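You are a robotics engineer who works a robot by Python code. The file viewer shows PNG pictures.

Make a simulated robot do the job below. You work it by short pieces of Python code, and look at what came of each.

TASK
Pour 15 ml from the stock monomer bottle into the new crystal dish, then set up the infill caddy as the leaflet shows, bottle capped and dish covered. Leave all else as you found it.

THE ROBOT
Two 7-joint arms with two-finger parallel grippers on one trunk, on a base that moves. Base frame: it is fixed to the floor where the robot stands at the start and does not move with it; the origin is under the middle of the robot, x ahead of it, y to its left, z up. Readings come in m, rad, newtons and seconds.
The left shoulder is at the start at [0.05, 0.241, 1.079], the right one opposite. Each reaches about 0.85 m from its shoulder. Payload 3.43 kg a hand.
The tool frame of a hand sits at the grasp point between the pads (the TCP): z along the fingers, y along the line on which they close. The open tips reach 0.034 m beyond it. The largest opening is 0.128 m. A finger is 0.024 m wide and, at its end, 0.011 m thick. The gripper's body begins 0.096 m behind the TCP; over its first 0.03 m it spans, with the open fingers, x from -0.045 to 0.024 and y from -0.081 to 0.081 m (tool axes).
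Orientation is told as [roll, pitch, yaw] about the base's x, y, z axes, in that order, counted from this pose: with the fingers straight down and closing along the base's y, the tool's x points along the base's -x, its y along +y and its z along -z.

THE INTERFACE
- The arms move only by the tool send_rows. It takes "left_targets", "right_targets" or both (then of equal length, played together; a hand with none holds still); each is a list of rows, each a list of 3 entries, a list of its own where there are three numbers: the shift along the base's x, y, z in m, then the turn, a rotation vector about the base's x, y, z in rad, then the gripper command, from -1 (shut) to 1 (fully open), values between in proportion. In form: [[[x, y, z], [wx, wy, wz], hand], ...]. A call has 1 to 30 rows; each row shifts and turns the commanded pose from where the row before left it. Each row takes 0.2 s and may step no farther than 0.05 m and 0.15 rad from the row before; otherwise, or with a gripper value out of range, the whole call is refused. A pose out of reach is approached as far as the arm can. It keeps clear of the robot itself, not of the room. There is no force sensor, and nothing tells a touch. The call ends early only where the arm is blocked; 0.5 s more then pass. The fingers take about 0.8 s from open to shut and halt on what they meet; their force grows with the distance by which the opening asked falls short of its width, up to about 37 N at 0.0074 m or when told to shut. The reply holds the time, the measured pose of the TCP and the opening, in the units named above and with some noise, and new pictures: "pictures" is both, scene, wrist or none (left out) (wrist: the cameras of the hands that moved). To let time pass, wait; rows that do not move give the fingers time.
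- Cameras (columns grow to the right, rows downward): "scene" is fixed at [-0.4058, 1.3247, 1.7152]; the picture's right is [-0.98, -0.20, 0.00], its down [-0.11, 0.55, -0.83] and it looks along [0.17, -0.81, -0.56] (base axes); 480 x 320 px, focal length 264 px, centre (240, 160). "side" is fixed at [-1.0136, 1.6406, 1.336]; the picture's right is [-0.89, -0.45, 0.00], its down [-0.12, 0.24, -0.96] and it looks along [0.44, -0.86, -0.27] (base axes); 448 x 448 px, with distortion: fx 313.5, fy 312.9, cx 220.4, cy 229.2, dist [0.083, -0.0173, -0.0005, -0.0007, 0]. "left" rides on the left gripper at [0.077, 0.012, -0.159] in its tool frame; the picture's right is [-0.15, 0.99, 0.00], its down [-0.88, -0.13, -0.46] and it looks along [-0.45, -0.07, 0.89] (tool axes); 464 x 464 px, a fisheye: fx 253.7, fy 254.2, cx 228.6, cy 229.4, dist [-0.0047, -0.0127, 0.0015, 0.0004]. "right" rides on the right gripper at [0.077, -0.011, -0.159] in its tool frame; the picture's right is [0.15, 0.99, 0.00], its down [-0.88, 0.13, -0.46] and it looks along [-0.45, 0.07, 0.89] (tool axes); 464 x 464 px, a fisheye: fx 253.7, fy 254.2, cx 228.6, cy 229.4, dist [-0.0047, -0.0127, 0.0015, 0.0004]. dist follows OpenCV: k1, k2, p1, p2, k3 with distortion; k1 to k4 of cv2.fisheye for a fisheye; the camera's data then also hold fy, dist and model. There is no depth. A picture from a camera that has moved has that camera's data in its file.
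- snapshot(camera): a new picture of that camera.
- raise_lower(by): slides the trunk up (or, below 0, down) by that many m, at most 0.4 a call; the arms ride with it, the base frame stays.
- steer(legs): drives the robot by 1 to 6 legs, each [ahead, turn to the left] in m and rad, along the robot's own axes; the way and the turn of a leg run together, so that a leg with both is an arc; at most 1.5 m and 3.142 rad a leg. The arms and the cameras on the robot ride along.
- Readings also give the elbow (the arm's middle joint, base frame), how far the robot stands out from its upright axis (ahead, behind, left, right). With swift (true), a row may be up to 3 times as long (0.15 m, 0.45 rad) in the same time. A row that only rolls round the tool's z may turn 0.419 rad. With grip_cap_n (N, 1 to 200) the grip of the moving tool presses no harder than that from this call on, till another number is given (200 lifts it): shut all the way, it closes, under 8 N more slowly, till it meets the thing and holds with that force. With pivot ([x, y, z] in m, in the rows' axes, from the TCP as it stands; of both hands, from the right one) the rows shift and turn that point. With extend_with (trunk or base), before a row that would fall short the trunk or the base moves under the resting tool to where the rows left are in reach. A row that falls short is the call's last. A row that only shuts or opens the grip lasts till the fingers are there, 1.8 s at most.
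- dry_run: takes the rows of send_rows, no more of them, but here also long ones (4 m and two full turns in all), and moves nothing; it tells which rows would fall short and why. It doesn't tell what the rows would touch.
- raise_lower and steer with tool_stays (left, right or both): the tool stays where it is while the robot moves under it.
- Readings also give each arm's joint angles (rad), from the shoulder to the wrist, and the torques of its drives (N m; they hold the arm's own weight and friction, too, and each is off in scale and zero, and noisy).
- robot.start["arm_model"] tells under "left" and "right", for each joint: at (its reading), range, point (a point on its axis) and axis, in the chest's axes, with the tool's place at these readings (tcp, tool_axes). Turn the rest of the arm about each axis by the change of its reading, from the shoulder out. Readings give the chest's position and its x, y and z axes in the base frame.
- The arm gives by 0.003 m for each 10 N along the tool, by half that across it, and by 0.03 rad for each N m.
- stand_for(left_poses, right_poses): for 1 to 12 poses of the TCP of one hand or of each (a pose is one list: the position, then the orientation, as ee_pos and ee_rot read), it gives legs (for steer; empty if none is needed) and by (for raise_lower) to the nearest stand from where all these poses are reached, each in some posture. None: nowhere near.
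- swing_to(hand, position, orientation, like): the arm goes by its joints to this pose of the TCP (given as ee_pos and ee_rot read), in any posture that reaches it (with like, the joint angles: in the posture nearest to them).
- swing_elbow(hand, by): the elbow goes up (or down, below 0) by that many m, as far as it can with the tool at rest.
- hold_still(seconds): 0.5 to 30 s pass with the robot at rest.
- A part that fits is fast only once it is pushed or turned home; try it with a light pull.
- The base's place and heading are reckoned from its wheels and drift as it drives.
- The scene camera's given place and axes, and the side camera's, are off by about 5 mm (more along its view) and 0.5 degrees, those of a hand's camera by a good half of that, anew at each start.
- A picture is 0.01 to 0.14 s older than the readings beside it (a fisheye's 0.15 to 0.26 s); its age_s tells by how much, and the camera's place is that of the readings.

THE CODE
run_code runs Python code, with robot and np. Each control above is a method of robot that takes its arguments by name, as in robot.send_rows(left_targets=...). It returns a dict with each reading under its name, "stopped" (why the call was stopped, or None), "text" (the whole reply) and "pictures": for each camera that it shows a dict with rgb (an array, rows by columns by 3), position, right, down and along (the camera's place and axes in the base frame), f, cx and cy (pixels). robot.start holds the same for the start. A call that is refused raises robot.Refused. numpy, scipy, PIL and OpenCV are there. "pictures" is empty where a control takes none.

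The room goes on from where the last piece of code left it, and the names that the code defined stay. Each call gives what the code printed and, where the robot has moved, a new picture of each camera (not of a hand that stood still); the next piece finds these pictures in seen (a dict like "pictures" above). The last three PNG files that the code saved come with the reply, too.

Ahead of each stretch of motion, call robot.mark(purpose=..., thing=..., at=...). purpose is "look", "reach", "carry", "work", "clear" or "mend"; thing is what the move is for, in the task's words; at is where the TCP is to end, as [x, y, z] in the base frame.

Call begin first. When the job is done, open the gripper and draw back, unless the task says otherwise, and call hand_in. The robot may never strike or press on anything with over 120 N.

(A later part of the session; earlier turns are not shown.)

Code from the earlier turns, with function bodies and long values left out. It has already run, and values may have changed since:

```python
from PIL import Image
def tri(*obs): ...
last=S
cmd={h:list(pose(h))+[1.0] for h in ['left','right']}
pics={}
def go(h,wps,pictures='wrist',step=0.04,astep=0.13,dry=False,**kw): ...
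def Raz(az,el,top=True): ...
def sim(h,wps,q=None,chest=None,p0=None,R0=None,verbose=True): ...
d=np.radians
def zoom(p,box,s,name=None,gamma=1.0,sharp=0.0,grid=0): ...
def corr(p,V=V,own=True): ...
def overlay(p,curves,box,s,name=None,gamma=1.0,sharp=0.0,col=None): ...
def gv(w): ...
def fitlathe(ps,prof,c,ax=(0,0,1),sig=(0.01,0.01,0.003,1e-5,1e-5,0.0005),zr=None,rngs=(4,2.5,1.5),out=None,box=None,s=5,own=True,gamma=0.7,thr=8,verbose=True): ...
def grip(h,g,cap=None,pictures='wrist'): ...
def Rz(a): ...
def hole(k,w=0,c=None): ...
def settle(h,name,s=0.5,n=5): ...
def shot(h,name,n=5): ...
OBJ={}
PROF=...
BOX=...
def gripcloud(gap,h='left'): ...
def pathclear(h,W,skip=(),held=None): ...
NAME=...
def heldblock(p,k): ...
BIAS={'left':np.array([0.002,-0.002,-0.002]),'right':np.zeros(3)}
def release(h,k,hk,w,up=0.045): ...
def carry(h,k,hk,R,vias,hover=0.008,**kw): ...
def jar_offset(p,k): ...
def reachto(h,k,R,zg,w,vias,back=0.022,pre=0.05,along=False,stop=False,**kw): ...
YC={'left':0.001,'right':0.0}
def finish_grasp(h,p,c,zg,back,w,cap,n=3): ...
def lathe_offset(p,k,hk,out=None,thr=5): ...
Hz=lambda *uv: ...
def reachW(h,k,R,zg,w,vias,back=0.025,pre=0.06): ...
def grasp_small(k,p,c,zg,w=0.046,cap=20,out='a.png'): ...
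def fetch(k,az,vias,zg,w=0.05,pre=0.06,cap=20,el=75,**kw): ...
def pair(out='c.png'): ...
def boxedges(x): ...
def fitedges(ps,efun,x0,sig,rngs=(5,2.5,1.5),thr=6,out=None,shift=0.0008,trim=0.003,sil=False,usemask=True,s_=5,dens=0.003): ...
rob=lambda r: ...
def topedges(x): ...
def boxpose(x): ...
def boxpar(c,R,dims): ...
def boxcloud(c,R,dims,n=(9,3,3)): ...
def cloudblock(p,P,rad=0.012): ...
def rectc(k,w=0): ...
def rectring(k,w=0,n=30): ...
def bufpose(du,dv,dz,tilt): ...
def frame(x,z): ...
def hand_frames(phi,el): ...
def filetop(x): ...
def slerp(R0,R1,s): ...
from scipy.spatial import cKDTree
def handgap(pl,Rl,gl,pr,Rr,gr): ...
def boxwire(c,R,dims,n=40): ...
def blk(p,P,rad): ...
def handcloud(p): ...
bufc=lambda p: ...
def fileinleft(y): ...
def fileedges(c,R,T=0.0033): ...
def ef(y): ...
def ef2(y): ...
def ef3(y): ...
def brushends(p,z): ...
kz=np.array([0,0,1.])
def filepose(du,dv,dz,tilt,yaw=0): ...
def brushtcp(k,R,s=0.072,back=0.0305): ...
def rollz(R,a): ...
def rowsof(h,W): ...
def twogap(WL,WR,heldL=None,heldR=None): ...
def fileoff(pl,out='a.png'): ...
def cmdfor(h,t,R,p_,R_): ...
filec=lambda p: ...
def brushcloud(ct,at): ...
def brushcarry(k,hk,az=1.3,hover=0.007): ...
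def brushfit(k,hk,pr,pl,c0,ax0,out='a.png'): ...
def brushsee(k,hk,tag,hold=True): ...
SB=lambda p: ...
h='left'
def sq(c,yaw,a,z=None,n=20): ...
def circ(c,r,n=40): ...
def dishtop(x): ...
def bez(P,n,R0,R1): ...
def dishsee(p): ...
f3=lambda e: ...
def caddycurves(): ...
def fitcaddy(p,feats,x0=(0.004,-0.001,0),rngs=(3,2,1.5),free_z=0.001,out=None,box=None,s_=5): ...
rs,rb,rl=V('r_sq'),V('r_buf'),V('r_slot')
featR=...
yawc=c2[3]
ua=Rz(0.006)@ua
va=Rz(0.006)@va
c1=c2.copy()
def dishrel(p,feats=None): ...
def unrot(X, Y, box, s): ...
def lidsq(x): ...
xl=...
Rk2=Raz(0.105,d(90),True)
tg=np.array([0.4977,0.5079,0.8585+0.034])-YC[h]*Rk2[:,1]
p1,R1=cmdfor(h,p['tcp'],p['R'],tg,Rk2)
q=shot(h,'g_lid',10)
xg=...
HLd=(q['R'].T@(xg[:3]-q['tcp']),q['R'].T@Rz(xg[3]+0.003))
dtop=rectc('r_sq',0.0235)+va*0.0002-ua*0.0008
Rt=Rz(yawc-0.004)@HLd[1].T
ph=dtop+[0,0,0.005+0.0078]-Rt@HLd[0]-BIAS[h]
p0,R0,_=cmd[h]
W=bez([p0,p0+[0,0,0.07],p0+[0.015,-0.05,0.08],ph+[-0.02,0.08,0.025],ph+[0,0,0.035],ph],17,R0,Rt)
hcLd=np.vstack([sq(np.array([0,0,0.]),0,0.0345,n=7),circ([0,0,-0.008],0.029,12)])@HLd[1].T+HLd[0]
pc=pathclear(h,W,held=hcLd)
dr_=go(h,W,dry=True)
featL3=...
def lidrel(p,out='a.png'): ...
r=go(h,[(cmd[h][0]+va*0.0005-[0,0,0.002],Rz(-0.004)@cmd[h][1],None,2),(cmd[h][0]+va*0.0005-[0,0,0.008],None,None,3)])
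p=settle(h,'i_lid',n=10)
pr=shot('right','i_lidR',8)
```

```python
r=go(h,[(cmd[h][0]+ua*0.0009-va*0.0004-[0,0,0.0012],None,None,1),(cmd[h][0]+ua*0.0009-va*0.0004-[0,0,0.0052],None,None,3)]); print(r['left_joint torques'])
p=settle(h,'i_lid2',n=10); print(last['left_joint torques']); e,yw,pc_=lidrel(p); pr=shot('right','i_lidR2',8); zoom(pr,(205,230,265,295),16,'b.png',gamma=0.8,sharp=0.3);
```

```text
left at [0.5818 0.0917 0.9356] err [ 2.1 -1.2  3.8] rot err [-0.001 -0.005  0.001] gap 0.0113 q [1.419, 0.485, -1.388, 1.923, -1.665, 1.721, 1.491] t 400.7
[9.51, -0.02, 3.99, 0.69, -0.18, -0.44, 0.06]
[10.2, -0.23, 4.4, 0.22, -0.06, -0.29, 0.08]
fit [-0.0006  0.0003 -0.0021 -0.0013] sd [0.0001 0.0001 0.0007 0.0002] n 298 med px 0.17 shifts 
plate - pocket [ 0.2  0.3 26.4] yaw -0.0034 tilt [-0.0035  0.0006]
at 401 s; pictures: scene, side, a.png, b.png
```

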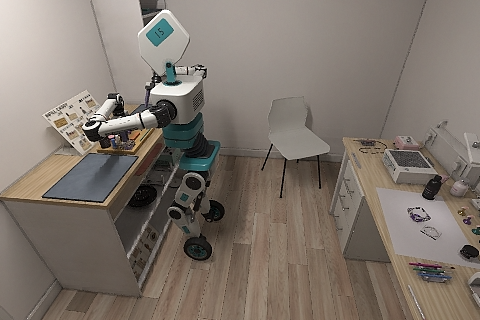

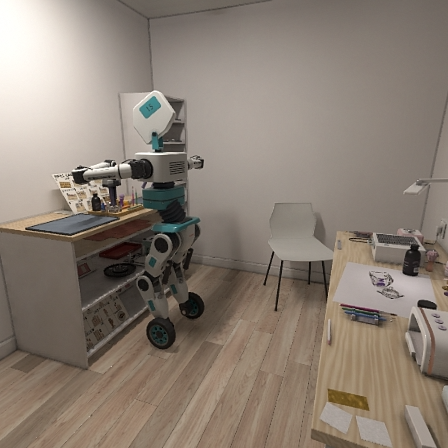

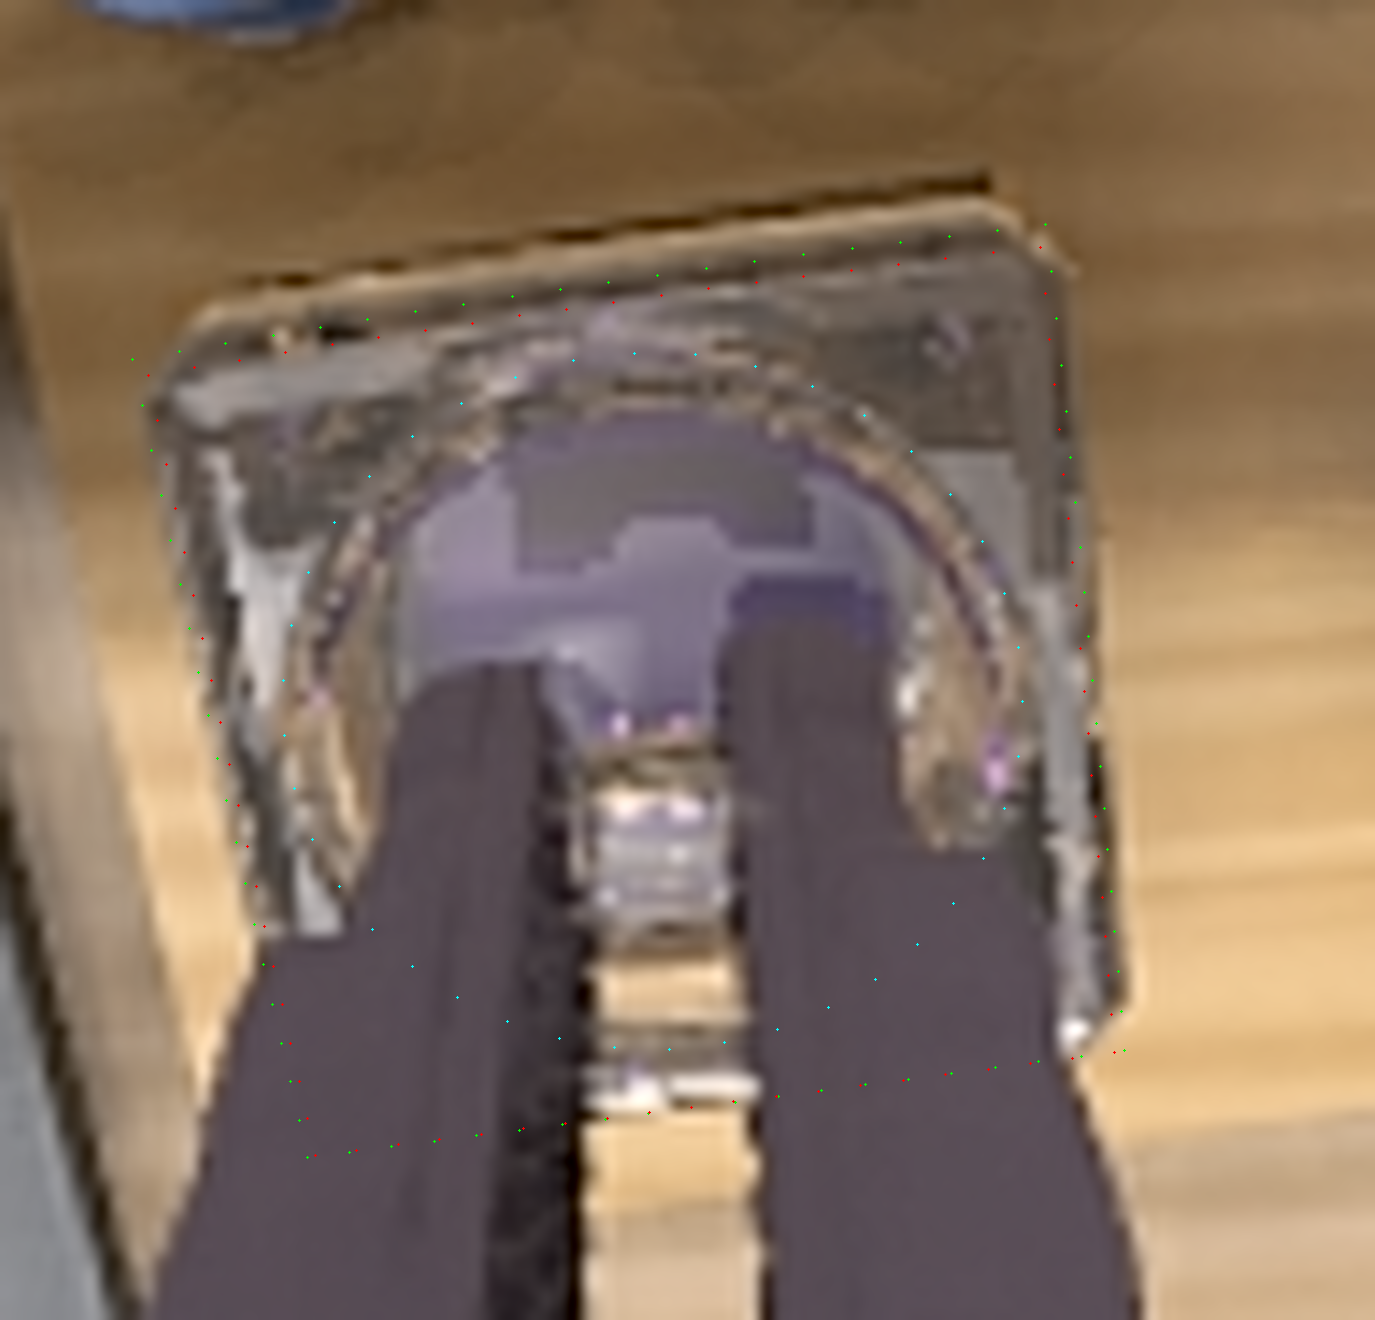

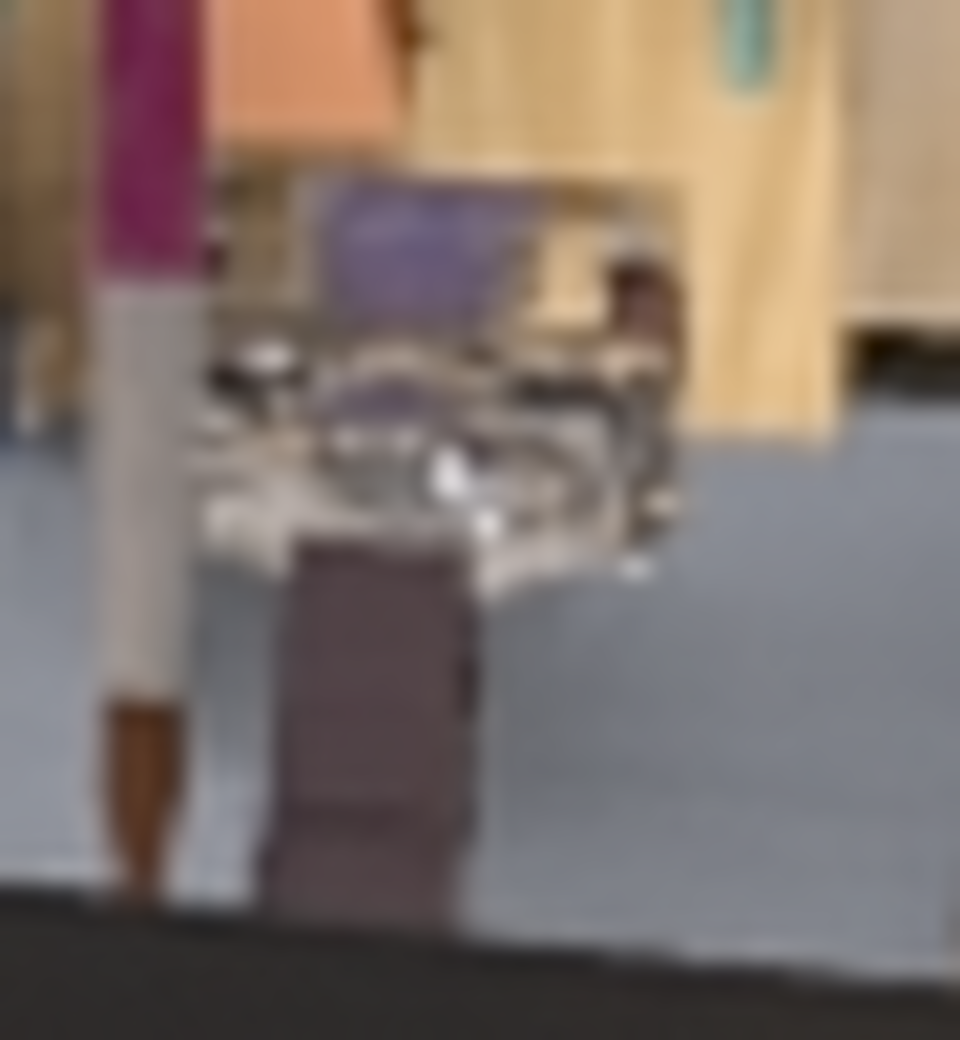

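```python
p0=cmd[h][0].copy(); pe=np.array([0.545,0.10,1.03]); robot.mark(purpose='clear',thing=NAME['lid'],at=pe.tolist())
go(h,[(p0+[0,0,0.0035],None,None,1),(None,None,gv(0.03),1),(None,None,gv(0.04),1),(p0+[0,0,0.04],None,gv(0.06),2),(pe,Raz(0.0,d(78),True),gv(0.128),3)])
p=settle(h,'final1',n=10); zoom(p,(110,0,464,290),5,'a.png',gamma=0.9,sharp=0.3); pr=shot('right','final1R',8); zoom(pr,(205,230,265,295),16,'b.png',gamma=0.8,sharp=0.3);
```

```text
left at [0.5473 0.097  1.0293] err [ 2.3 -3.  -0.7] rot err [-0.002 -0.006  0.004] gap 0.1279 q [1.712, 0.538, -1.365, 2.178, -1.527, 1.737, 1.613] t 403.5
at 404 s; pictures: scene, left, side, a.png, b.png
```

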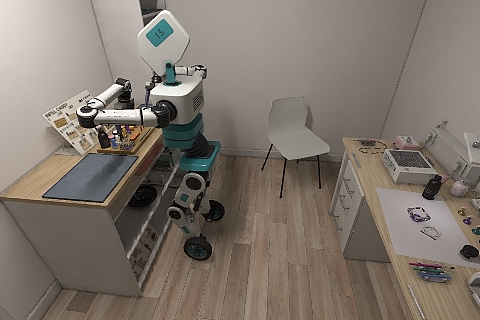

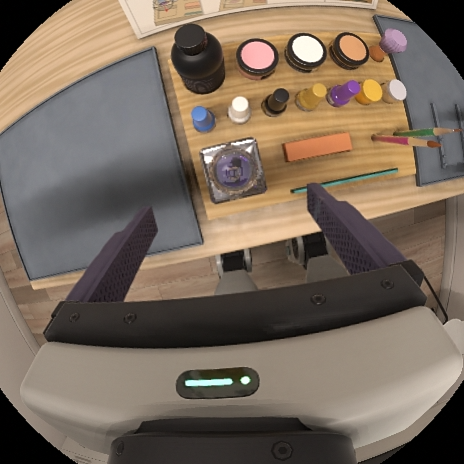

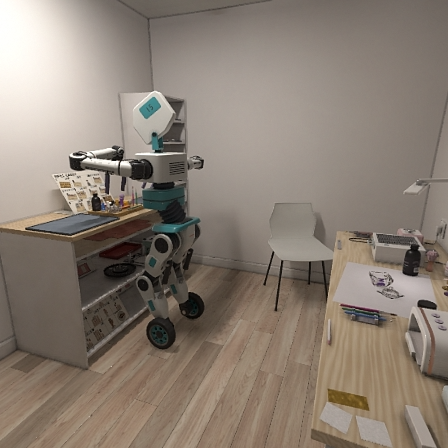

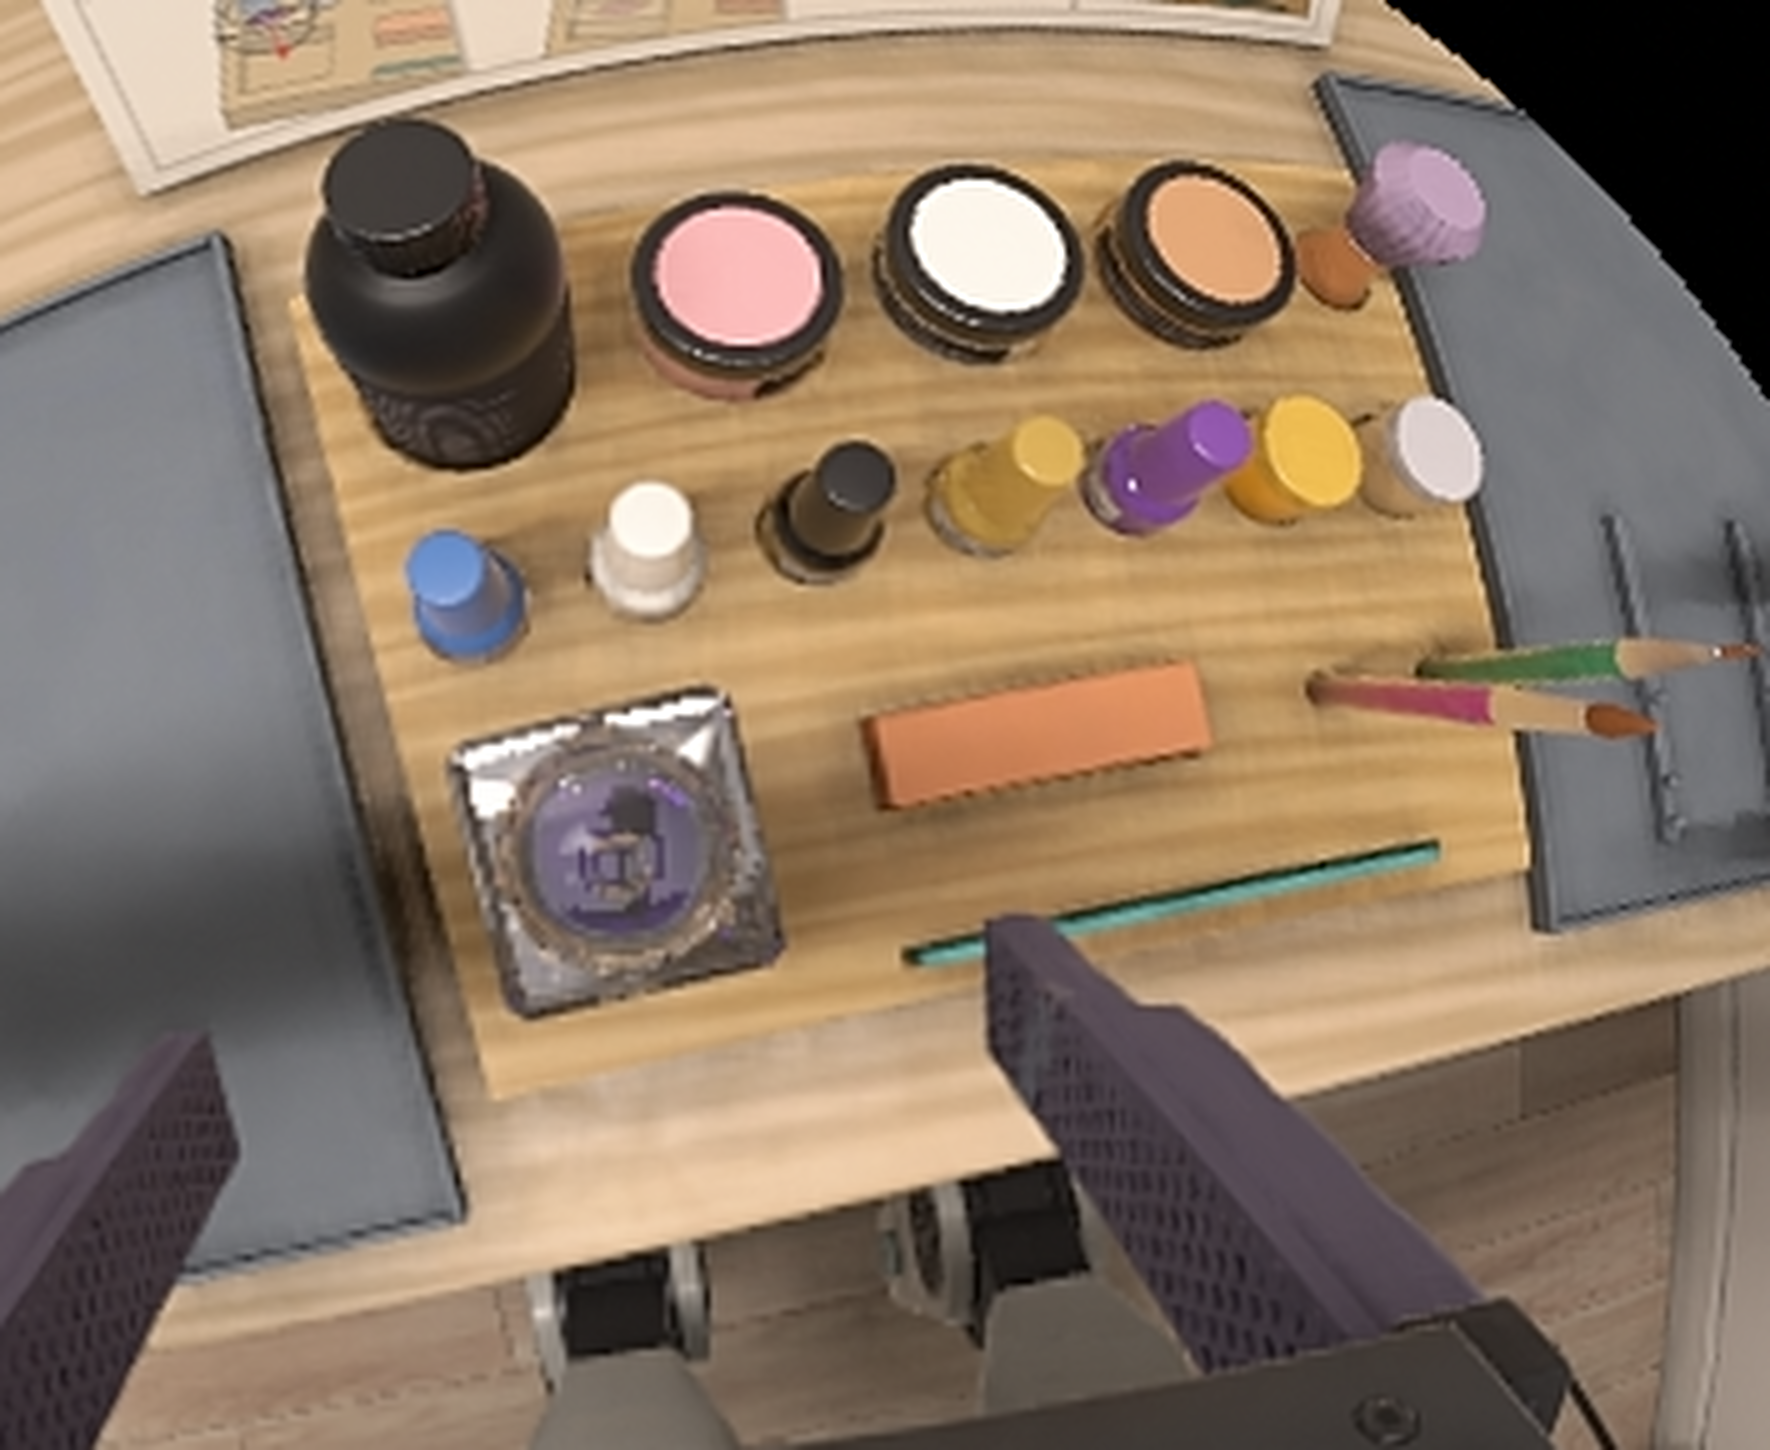

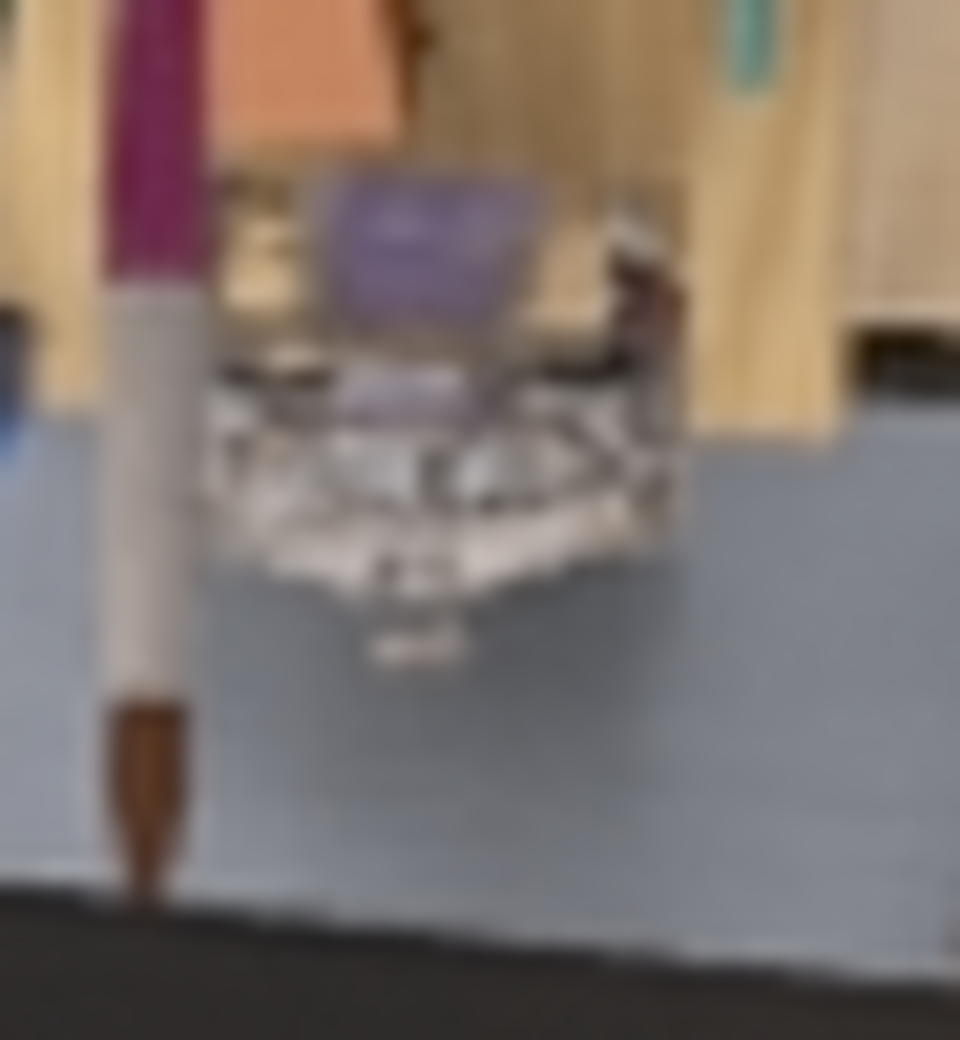

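```python
x=fitcaddy(p,[(-0.17,0.05,-0.17,-0.115),(-0.16,-0.12,-0.05,-0.12),(0.04,-0.12,0.16,-0.12),(0.17,-0.115,0.17,-0.075),(0.17,0.03,0.17,0.07),(rb[0],rb[2]+0.002,rb[0],rb[3]-0.002)],x0=(-0.001,0,0))
sh=ua*x[0]+va*x[1]+kz*x[3]; p0_=dict(p); p0_['name']='none'
cur=[]
for k in ('bottle','pink','white','orange','duster','blue','whiteb','black','gold','purple','yellow','grey'):
    print(k,end=' '); c,ax,dr=fitlathe([p0_,dict(pics['r_dish'],name='none'),dict(pics['hoR3'],name='none')][:2],PROF[k],OBJ[k]+sh,sig=(0.001,0.001,0.004,1e-5,1e-5,0.0002),zr=[(0.03,0.2)],rngs=(2.5,1.5),thr=5,verbose=False); print(f3(c-OBJ[k]-sh))
# brushes: handle/ferrule joint should be 95 mm over the caddy top
for k,hk,uvL in (('magenta','b1',(110+1490/5-0.5,705/5-0.5)),('green','b2',(110+1620/5-0.5,658/5-0.5))):
    uvR={'magenta':(205+157/16-0.5,230+283/16-0.5),'green':None}[k]
    if uvR is None:
        zz=zoom(pr,(190,215,225,265),16,'a.png'); uvR=(190+130/12-0.5,210+240/12-0.5)
    X,res=tri((corr(p0_),uvL),(corr(dict(pr,name='none')),uvR)); print(k,f3(X-hole(hk)),res)
overlay(p0_,[sq(rectc('r_sq',0.025)+sh,yawc,0.0344)],(190,125,280,215),14,'b.png',gamma=0.9,sharp=0.3);
```

```text
fit [-0.0012  0.0003  0.0003  0.0007] sd [0.0001 0.0001 0.0007 0.0002] n 228 med px 0.13 shifts 
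bottle Traceback (most recent call last):
  File "code176", line 5, in <module>
    print(k,end=' '); c,ax,dr=fitlathe([p0_,dict(pics['r_dish'],name='none'),dict(pics['hoR3'],name='none')][:2],PROF[k],OBJ[k]+sh,sig=(0.001,0.001,0.004,1e-5,1e-5,0.0002),zr=[(0.03,0.2)],rngs=(2.5,1.5),thr=5,verbose=False); print(f3(c-OBJ[k]-sh))
                              ~~~~~~~~^^^^^^^^^^^^^^^^^^^^^^^^^^^^^^^^^^^^^^^^^^^^^^^^^^^^^^^^^^^^^^^^^^^^^^^^^^^^^^^^^^^^^^^^^^^^^^^^^^^^^^^^^^^^^^^^^^^^^^^^^^^^^^^^^^^^^^^^^^^^^^^^^^^^^^^^^^^^^^^^^^^^^^^^^^^^^^^^^^^^^^^^^
  File "code19", line 73, in fitlathe
    S_,uv,n=lathe_sil(q,pf,cc,RR); S_[:,0]-=dr
            ~~~~~~~~~^^^^^^^^^^^^
  File "code19", line 32, in lathe_sil
    m=np.zeros((464*3,464*3),np.uint8); pr=np.array(prof); rg=[proj(q,ring(c+R[:,2]*z,max(r,1e-5),40,R[:,2])) for r,z in pr]
                                                                      ~~~~^^^^^^^^^^^^^^^^^^^^^^^^^^^^^^^^^^
  File "code17", line 14, in ring
    a,b=circ(n); c=np.array(c,float)
        ~~~~^^^
TypeError: circ() missing 1 required positional argument: 'r'
at 404 s; pictures: none, as the robot has not moved
```

```python
circ3=circ
def circ(n): t=np.linspace(0,2*np.pi,n,endpoint=False); return np.cos(t),np.sin(t)
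for k in ('bottle','pink','white','orange','duster','blue','whiteb','black','gold','purple','yellow','grey'):
    print(k,end=' '); c,ax,dr=fitlathe([p0_],PROF[k],OBJ[k]+sh,sig=(0.001,0.001,0.004,1e-5,1e-5,0.0002),zr=[(0.03,0.2)],rngs=(2.5,1.5),thr=5,verbose=False); print(f3(c-OBJ[k]-sh))
for k,hk,uvL,uvR in (('magenta','b1',(110+1490/5-0.5,705/5-0.5),(190+300/12-0.5,210+455/12-0.5)),('green','b2',(110+1620/5-0.5,658/5-0.5),(190+135/12-0.5,210+240/12-0.5))):
    X,res=tri((corr(p0_),uvL),(corr(dict(pr,name='none')),uvR)); print(k,f3(X-hole(hk)),res)
overlay(p0_,[sq(rectc('r_sq',0.025)+sh,yawc,0.0344)],(190,125,280,215),14,'b.png',gamma=0.9,sharp=0.3);
```

```text
bottle [ 1.5 -1.6  0. ]
pink [-0.2 -0.  -3.8]
white [ 0.2  0.1 -3.9]
orange [ 1.5 -1.  -3.5]
duster [ 0.5  0.8 -3.3]
blue [ 0.3 -1.2 -1.2]
whiteb [ 0.6 -0.2 -5.2]
black [ 1.5 -1.1 -1.2]
gold [ 0.6 -2.1  0.2]
purple [ 1.  -1.6  0.4]
yellow [ 0.2 -0.7 -0.2]
grey [ 0.3 -1.2  0.3]
magenta [-9.  -9.9 93.1] [array([0. , 1.2]), array([-1.1, -0. ])]
green [-1.7 -1.1 93. ] [array([-0. ,  0.6]), array([-0.7,  0. ])]
at 404 s; pictures: b.png
```

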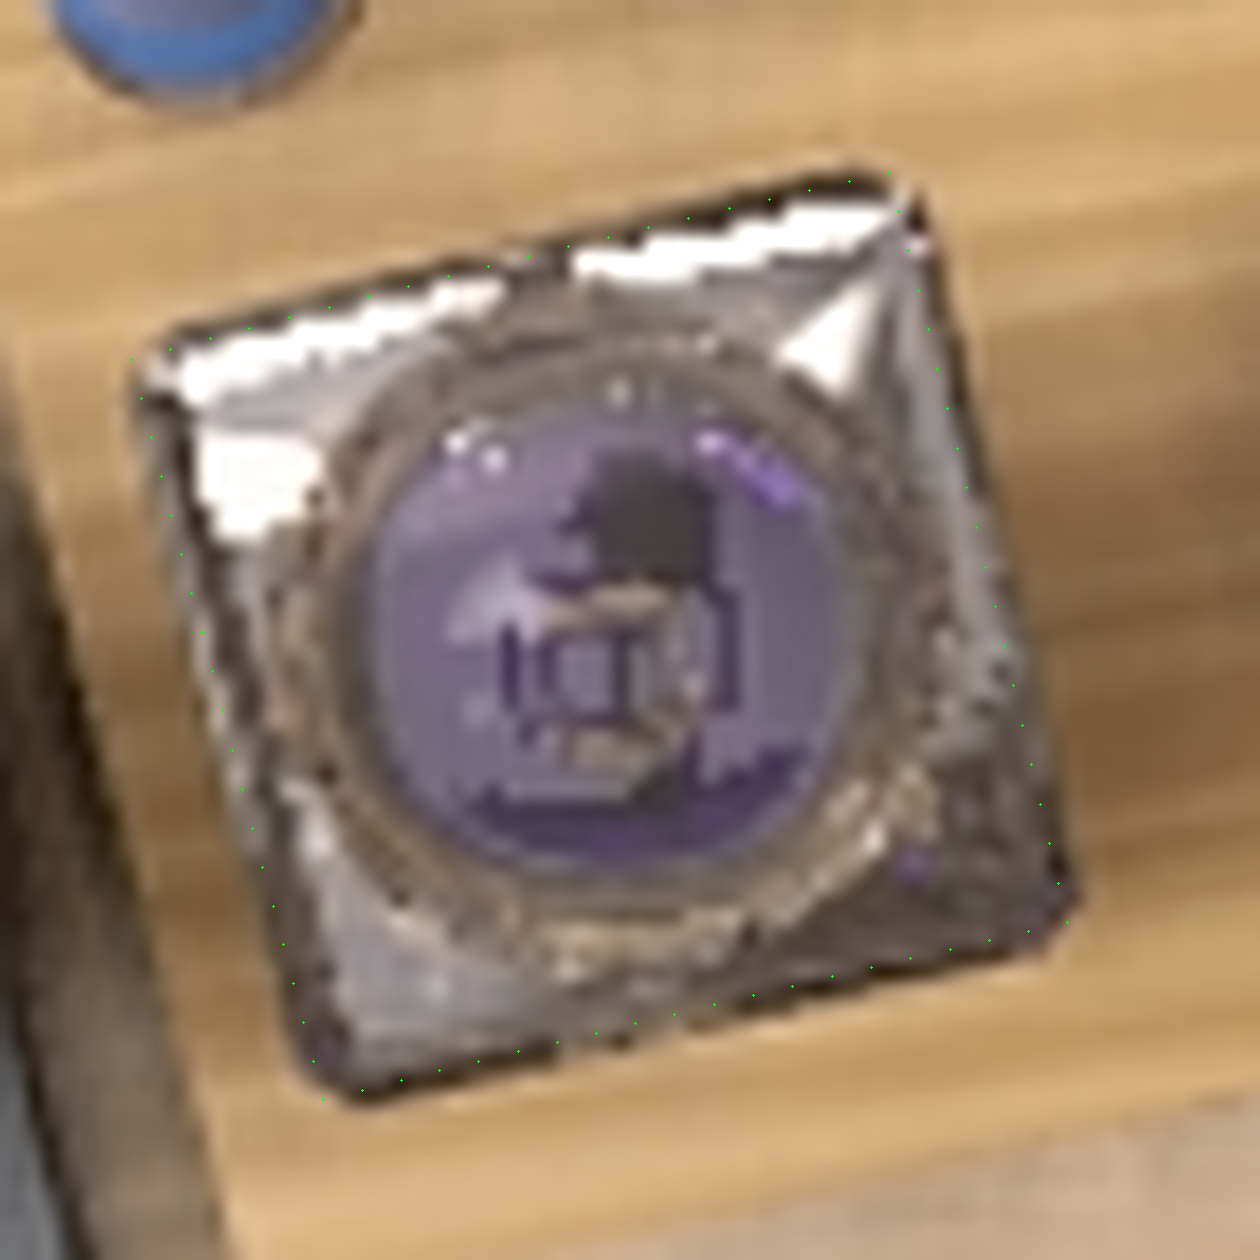

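```python
pr0=dict(pr,name='none'); xR=fitcaddy(pr,featR,x0=(0,0,0)); shR=ua*xR[0]+va*xR[1]+kz*xR[3]
qR=dict(corr(pr0)); qR['position']=qR['position']-shR; qL=dict(corr(p0_)); qL['position']=qL['position']-sh
AX={}
for k,hk,c0,a0 in (('magenta','b1',ua*0.001+va*0.001,-0.09*ua-0.095*va+kz),('green','b2',0*ua,-0.01*ua-0.01*va+kz)):
    c,ax,dr=fitlathe([qL,qR],PROF['brush'],hole(hk,-0.02)+c0,ax=a0/np.linalg.norm(a0),sig=(0.001,0.001,0.0005,0.03,0.03,0.0003),zr=[(0.025,0.11)],rngs=(2.5,1.5,1.2),thr=5,out='a.png' if k=='magenta' else None); AX[k]=(c,ax); print(k,f3(c-hole(hk,-0.02)),f3(ax),np.degrees(np.arccos(ax[2])).round(1))
ax=AX['magenta'][1]; azl=np.arctan2(-ax[1],-ax[0]); print('push az',azl)
Rm=Raz(azl+np.pi/2,d(90),True); pm=hole('b1',0.070+0.034)-YC[h]*Rm[:,1]; print(pm)
PROF['magenta']=PROF['green']=[(0,0),(0.0045,0),(0.0055,0.06),(0.007,0.172),(0,0.172)]
BIAS[h]=np.array([0.003,-0.0008,-0.001]); p0,R0,_=cmd[h]; off=Rm[:,1]*np.sign(Rm[:,1]@ax)*0.008
W=[((0.60,0.02,1.01),slerp(R0,Rm,0.55),gv(0.075),4),(pm+Rm[:,0]*0.045+off+[0,0,0.018],Rm,gv(0.056),4),(pm+off*0.6-BIAS[h],Rm,gv(0.05),3)]
mc=np.array([AX['magenta'][0]+ax*s for s in np.linspace(0,0.174,60)]); o_=OBJ.pop('magenta')
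print(pathclear(h,W),go(h,W,dry=True),[round((cKDTree(np.vstack(gripcloud(g_))@R_.T+p_).query(mc)[0].min()-0.0045)*1000) for p_,R_,g_ in rowsof(h,W)]); OBJ['magenta']=o_
print(handgap(pm,Rm,0.05,*cmd['right'][:2],0.08)); sim(h,[(w[0],w[1]) for w in W]);
```

```text
fit [-0.002  -0.0012 -0.0009 -0.0004] sd [0.0008 0.0001 0.0007 0.0008] n 253 med px 0.24 shifts 
lathe c [ 0.6094 -0.1247  0.8374] ax [-0.085  0.056  0.995] dr -0.4 sd mm [ 0.2  1.   0.5 24.8  2.6  0.1] n 165 med px 0.29
magenta [ 1.6 -0.4 -0. ] [-64.5 -79.1 994.8] 5.9
lathe c [ 0.6126 -0.1659  0.8374] ax [0.003 0.012 1.   ] dr -0.43 sd mm [0.1 0.7 0.5 9.6 1.9 0. ] n 168 med px 0.23
green [-0.1 -1.3  0. ] [-11.1   4.3 999.9] 0.7
push az -0.5827508018369629
[ 0.6088 -0.1225  0.9614]
[(64, 'gold'), (31, 'purple'), (13, 'green')] every row is in reach [117, 100, 87, 79, 64, 55, 46, 35, 22, 14, 13]
0.07920066602982817
[0.6  0.02 1.01] [ 1.81  0.25 -1.57  1.74 -1.43  1.6   2.  ] err 0.0 elbow [0.53 0.31 1.23]
[ 0.6268 -0.0805  0.9794] [ 1.78 -0.09 -1.66  1.27 -1.34  1.53  2.3 ] err 0.0 elbow [0.53 0.2  1.22]
[ 0.6018 -0.1191  0.9624] [ 1.76 -0.2  -1.69  1.24 -1.34  1.49  2.37] err 0.0 elbow [0.53 0.17 1.22]
at 404 s; pictures: scene, side, a.png
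```

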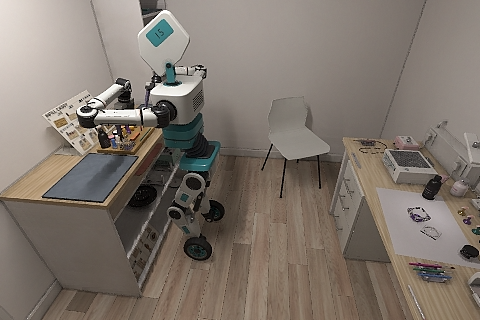

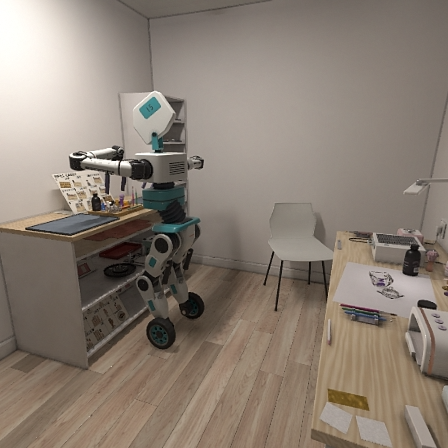

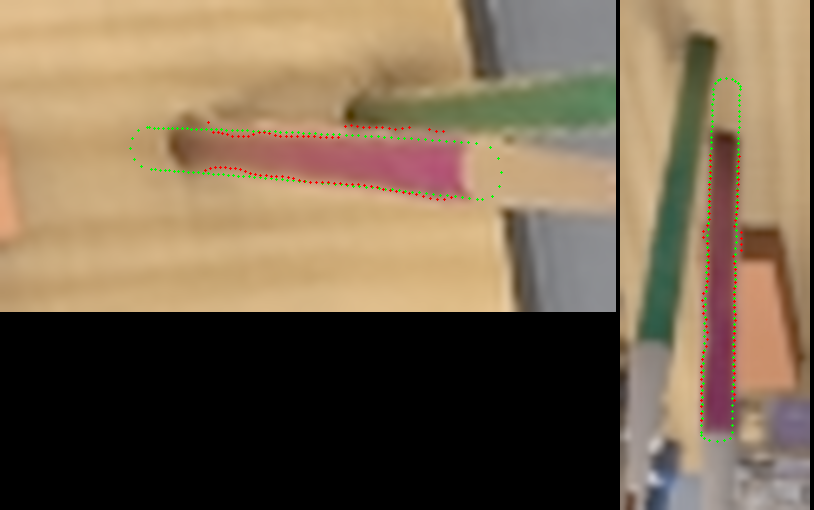

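```python
robot.mark(purpose='mend',thing=NAME['magenta'],at=pm.tolist()); go(h,W); p=settle(h,'m_mag',n=8); p0_=dict(p,name='none')
featM=[(rb[0]+0.003,rb[2],rb[1]-0.003,rb[2]),(rb[1],rb[2]+0.002,rb[1],rb[3]-0.002),(0.17,-0.115,0.17,0.0)]
overlay(p0_,[caddycurves(),np.array([AX['magenta'][0]+AX['magenta'][1]*s for s in np.linspace(0.02,0.174,30)]),np.array([hole('b1',s) for s in np.linspace(0,0.15,30)])],(100,60,380,300),6,'a.png',gamma=0.85);
```

```text
left at [ 0.6038 -0.1199  0.9596] err [ 2.  -0.8 -2.8] rot err [0.001 0.    0.005] gap 0.0689 q [1.604, -0.206, -1.506, 1.218, -1.56, 1.639, 2.388] t 406.6
Traceback (most recent call last):
  File "code179", line 3, in <module>
    overlay(p0_,[caddycurves(),np.array([AX['magenta'][0]+AX['magenta'][1]*s for s in np.linspace(0.02,0.174,30)]),np.array([hole('b1',s) for s in np.linspace(0,0.15,30)])],(100,60,380,300),6,'a.png',gamma=0.85);
                 ~~~~~~~~~~~^^
  File "code163", line 6, in caddycurves
    if k.startswith('h_'): out.append(circ(hole(k[2:]),V(k)[2],30))
                                      ~~~~^^^^^^^^^^^^^^^^^^^^^^^^
TypeError: circ() takes 1 positional argument but 3 were given
at 407 s; pictures: scene, left, side
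```

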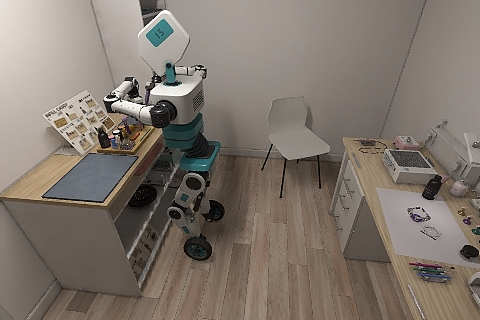

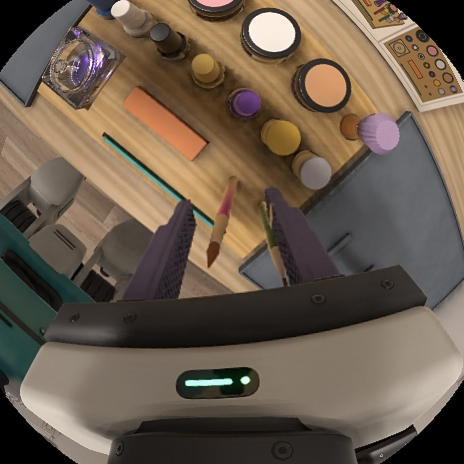

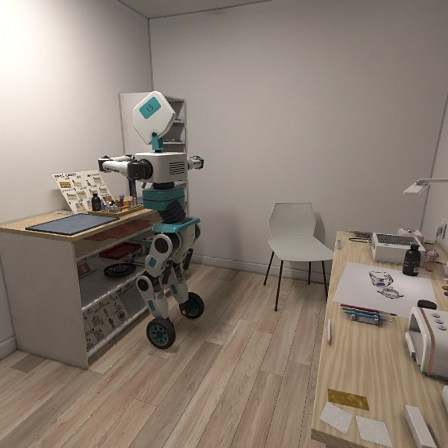

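```python
def circ(*a):
    if len(a)==1: t=np.linspace(0,2*np.pi,a[0],endpoint=False); return np.cos(t),np.sin(t)
    return circ3(*a)
featM=[(rb[0]+0.003,rb[3],rb[1]-0.003,rb[3]),(rb[1],rb[2]+0.002,rb[1],rb[3]-0.002),(0.17,0.065,0.17,0.04),(0.17,0.0,0.17,-0.02),(0.17,-0.115,0.17,-0.095),(-0.04,rl[3],0.07,rl[3]),(-0.15,-0.12,0.05,-0.12),(0.14,0.12,-0.02,0.12)]
x=fitcaddy(p,featM,x0=(-0.001,0,0),out='b.png',s_=4); shM=ua*x[0]+va*x[1]+kz*x[3]; hb=c1[:3]+shM+Rz(x[2])@(hole('b1')-c1[:3])
qM=dict(corr(p0_)); 
c,axm,dr=fitlathe([qM],PROF['brush'],hb-[0,0,0.02]+AX['magenta'][0]-hole('b1',-0.02),ax=AX['magenta'][1],sig=(0.001,0.001,0.0005,0.02,0.02,0.0003),zr=[(0.025,0.11)],rngs=(2.5,1.5,1.2),thr=5)
print('hole in tool',p['R'].T@(hb-p['tcp']),'axis in tool',p['R'].T@axm,'up in tool',p['R'].T@kz,last['left_finger_gap'])
overlay(p0_,[circ(hb,0.0053,16),np.array([c+axm*s for s in np.linspace(0.02,0.174,30)]),np.array([hb+kz*s for s in np.linspace(0,0.15,30)])],(170,150,310,290),8,'a.png',gamma=0.85);
```

```text
fit [ 0.0008  0.0005 -0.0015 -0.0015] sd [0.0001 0.0001 0.0007 0.0001] n 274 med px 0.19 shifts 
lathe c [ 0.6104 -0.1268  0.836 ] ax [-0.093  0.069  0.993] dr -0.41 sd mm [ 0.9  0.5  0.5  9.1 15.1  0.1] n 82 med px 0.29
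hole in tool [0.0013 0.0062 0.1042] axis in tool [ 0.0074 -0.1173 -0.9931] up in tool [ 0.001  -0.0017 -1.    ] 0.0557
at 407 s; pictures: b.png, a.png
```

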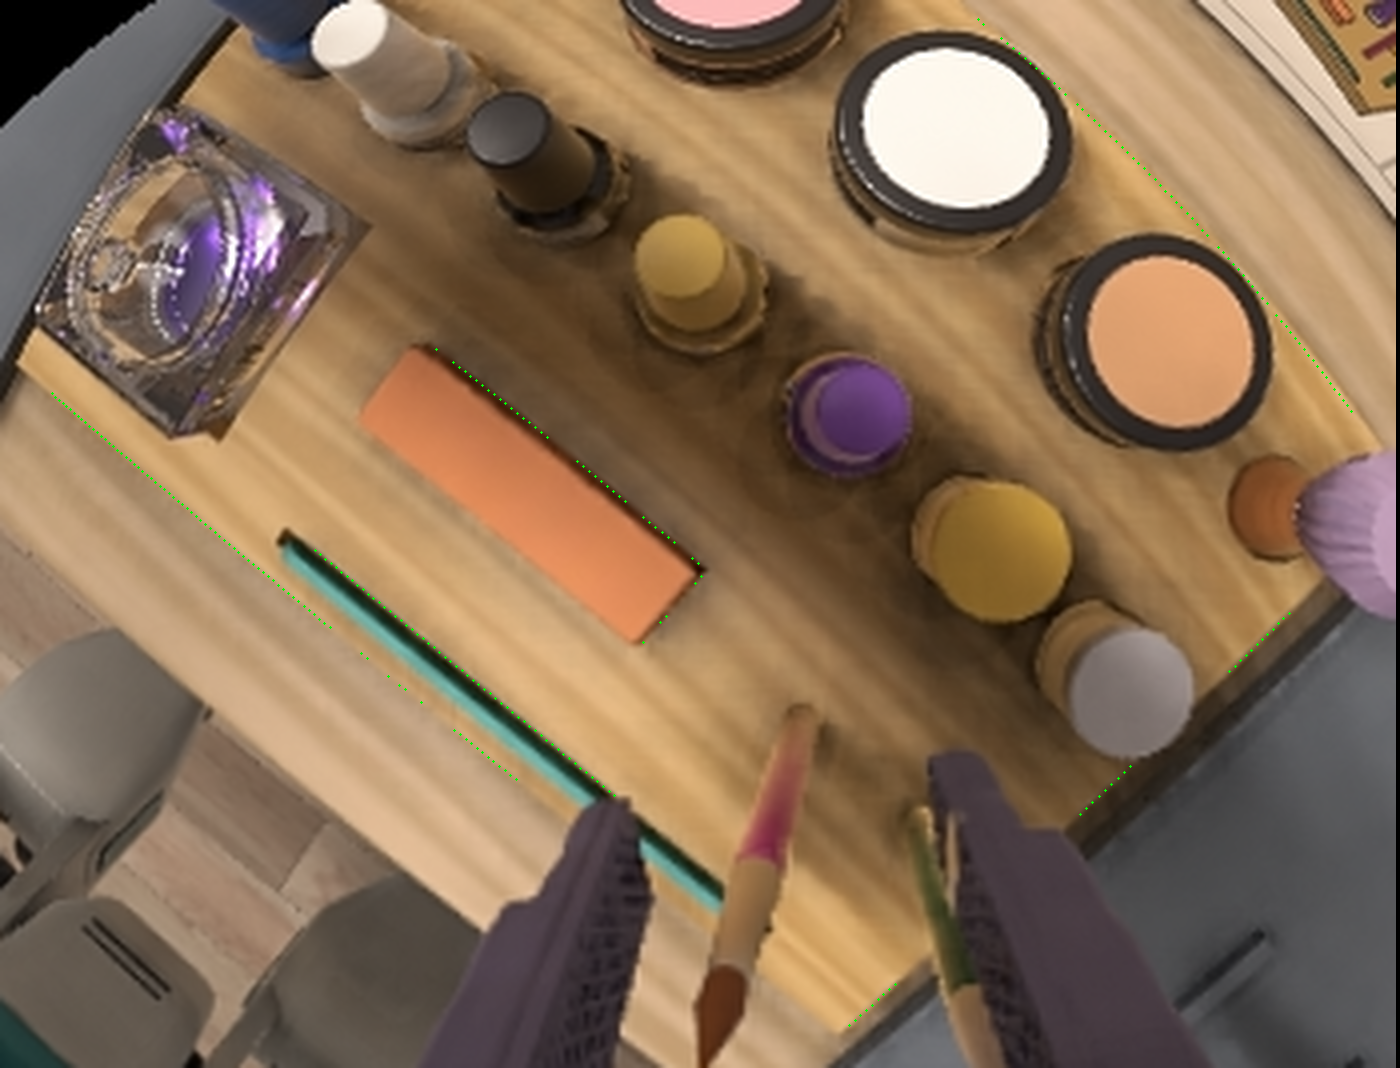

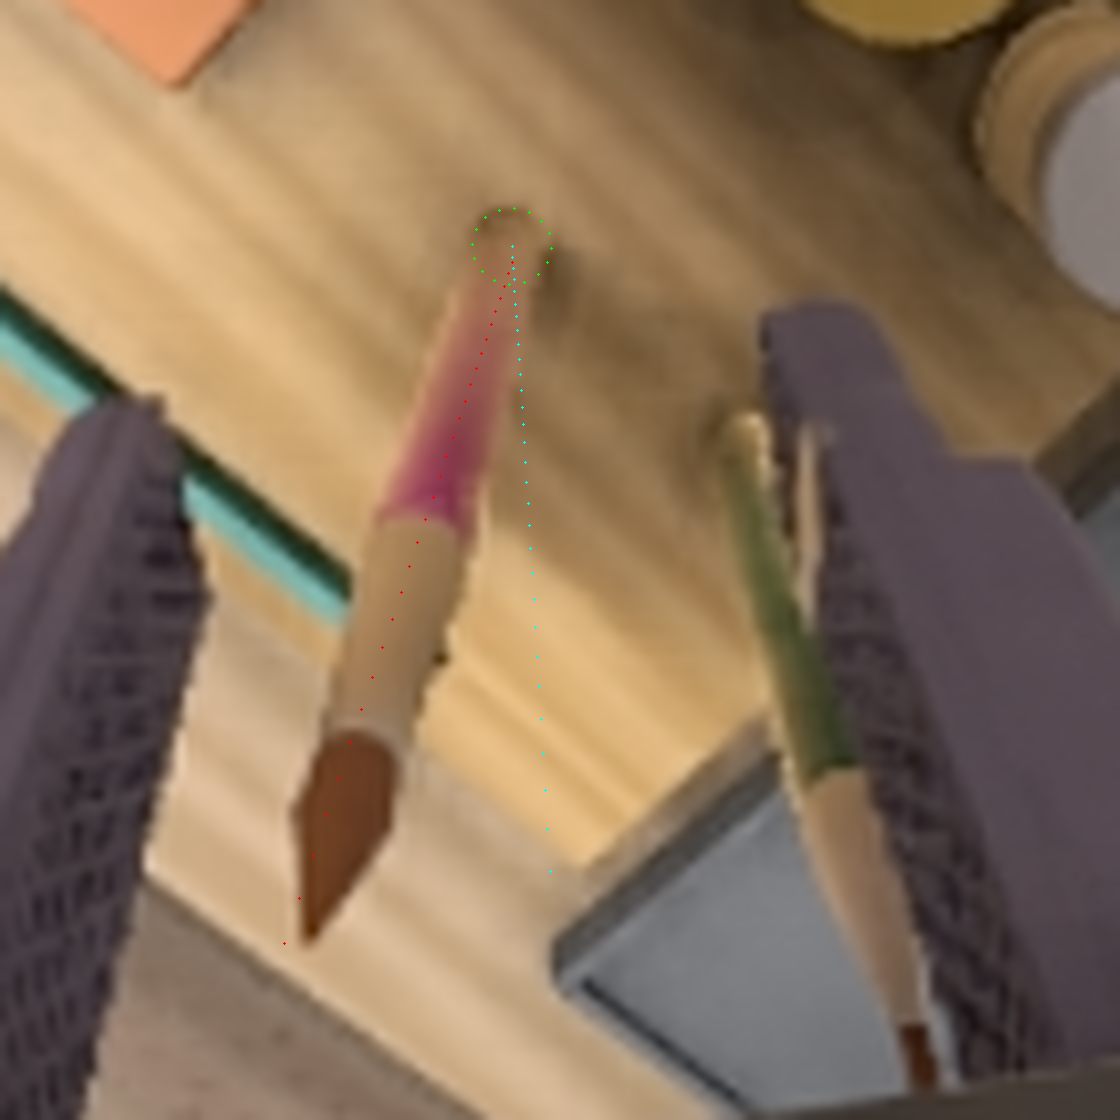

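```python
R=cmd[h][1]; tgt=cmd[h][0]+R@np.array([0.0013,0.0052,0])
W=[(tgt,None,gv(0.044),2),(None,None,gv(0.012),6)]
go(h,W,grip_cap_n=7); r=grip(h,-1); p=settle(h,'m_mag2',n=8); p0_=dict(p,name='none'); pr=shot('right','m_magR',8); pr0=dict(pr,name='none')
def magsee(p,pr):
    p0_=dict(p,name='none'); pr0=dict(pr,name='none')
    x=fitcaddy(p,featM[:2]+featM[2:4]+[(-0.04,rl[3],0.05,rl[3]),(-0.15,-0.12,0.03,-0.12),featM[-1]],x0=(0,0,0)); shM=ua*x[0]+va*x[1]+kz*x[3]; hb=c1[:3]+shM+Rz(x[2])@(hole('b1')-c1[:3])
    xR=fitcaddy(pr,[featR[0],(0.165,-0.12,0.0,-0.12),featR[3]],x0=(-0.001,-0.001,0)); hbR=c1[:3]+ua*xR[0]+va*xR[1]+kz*xR[3]+Rz(xR[2])@(hole('b1')-c1[:3])
    print('hole in tool',p['R'].T@(hb-p['tcp']))
    a=overlay(p0_,[circ(hb,0.0053,16),np.array([hb+kz*s for s in np.linspace(0,0.15,30)])],(190,160,290,290),8,gamma=0.85)
    b=overlay(pr0,[circ(hbR,0.0053,16),np.array([hbR+kz*s for s in np.linspace(0,0.15,30)])],(180,160,260,290),8,gamma=0.85)
    Image.fromarray(np.hstack([a,b])).save('a.png'); return hb,hbR
hb,hbR=magsee(p,pr); print(last['left_finger_gap'])
```

```text
left at [ 0.6085 -0.1223  0.961 ] err [ 1.7 -1.5 -1.4] rot err [-0.     0.001  0.005] gap 0.0118 q [1.606, -0.216, -1.504, 1.187, -1.56, 1.639, 2.368] t 410.2
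left grip 0.0093 None [0.6085, -0.1223, 0.961] t 410.8
fit [-0.0011  0.0005 -0.0014 -0.0023] sd [0.0001 0.0001 0.0009 0.0002] n 265 med px 0.23 shifts 
fit [-0.0008 -0.0025  0.0051  0.001 ] sd [0.0008 0.0002 0.0012 0.0008] n 173 med px 0.25 shifts 
hole in tool [0.0004 0.0003 0.104 ]
0.0093
at 411 s; pictures: scene, left, side, a.png
```

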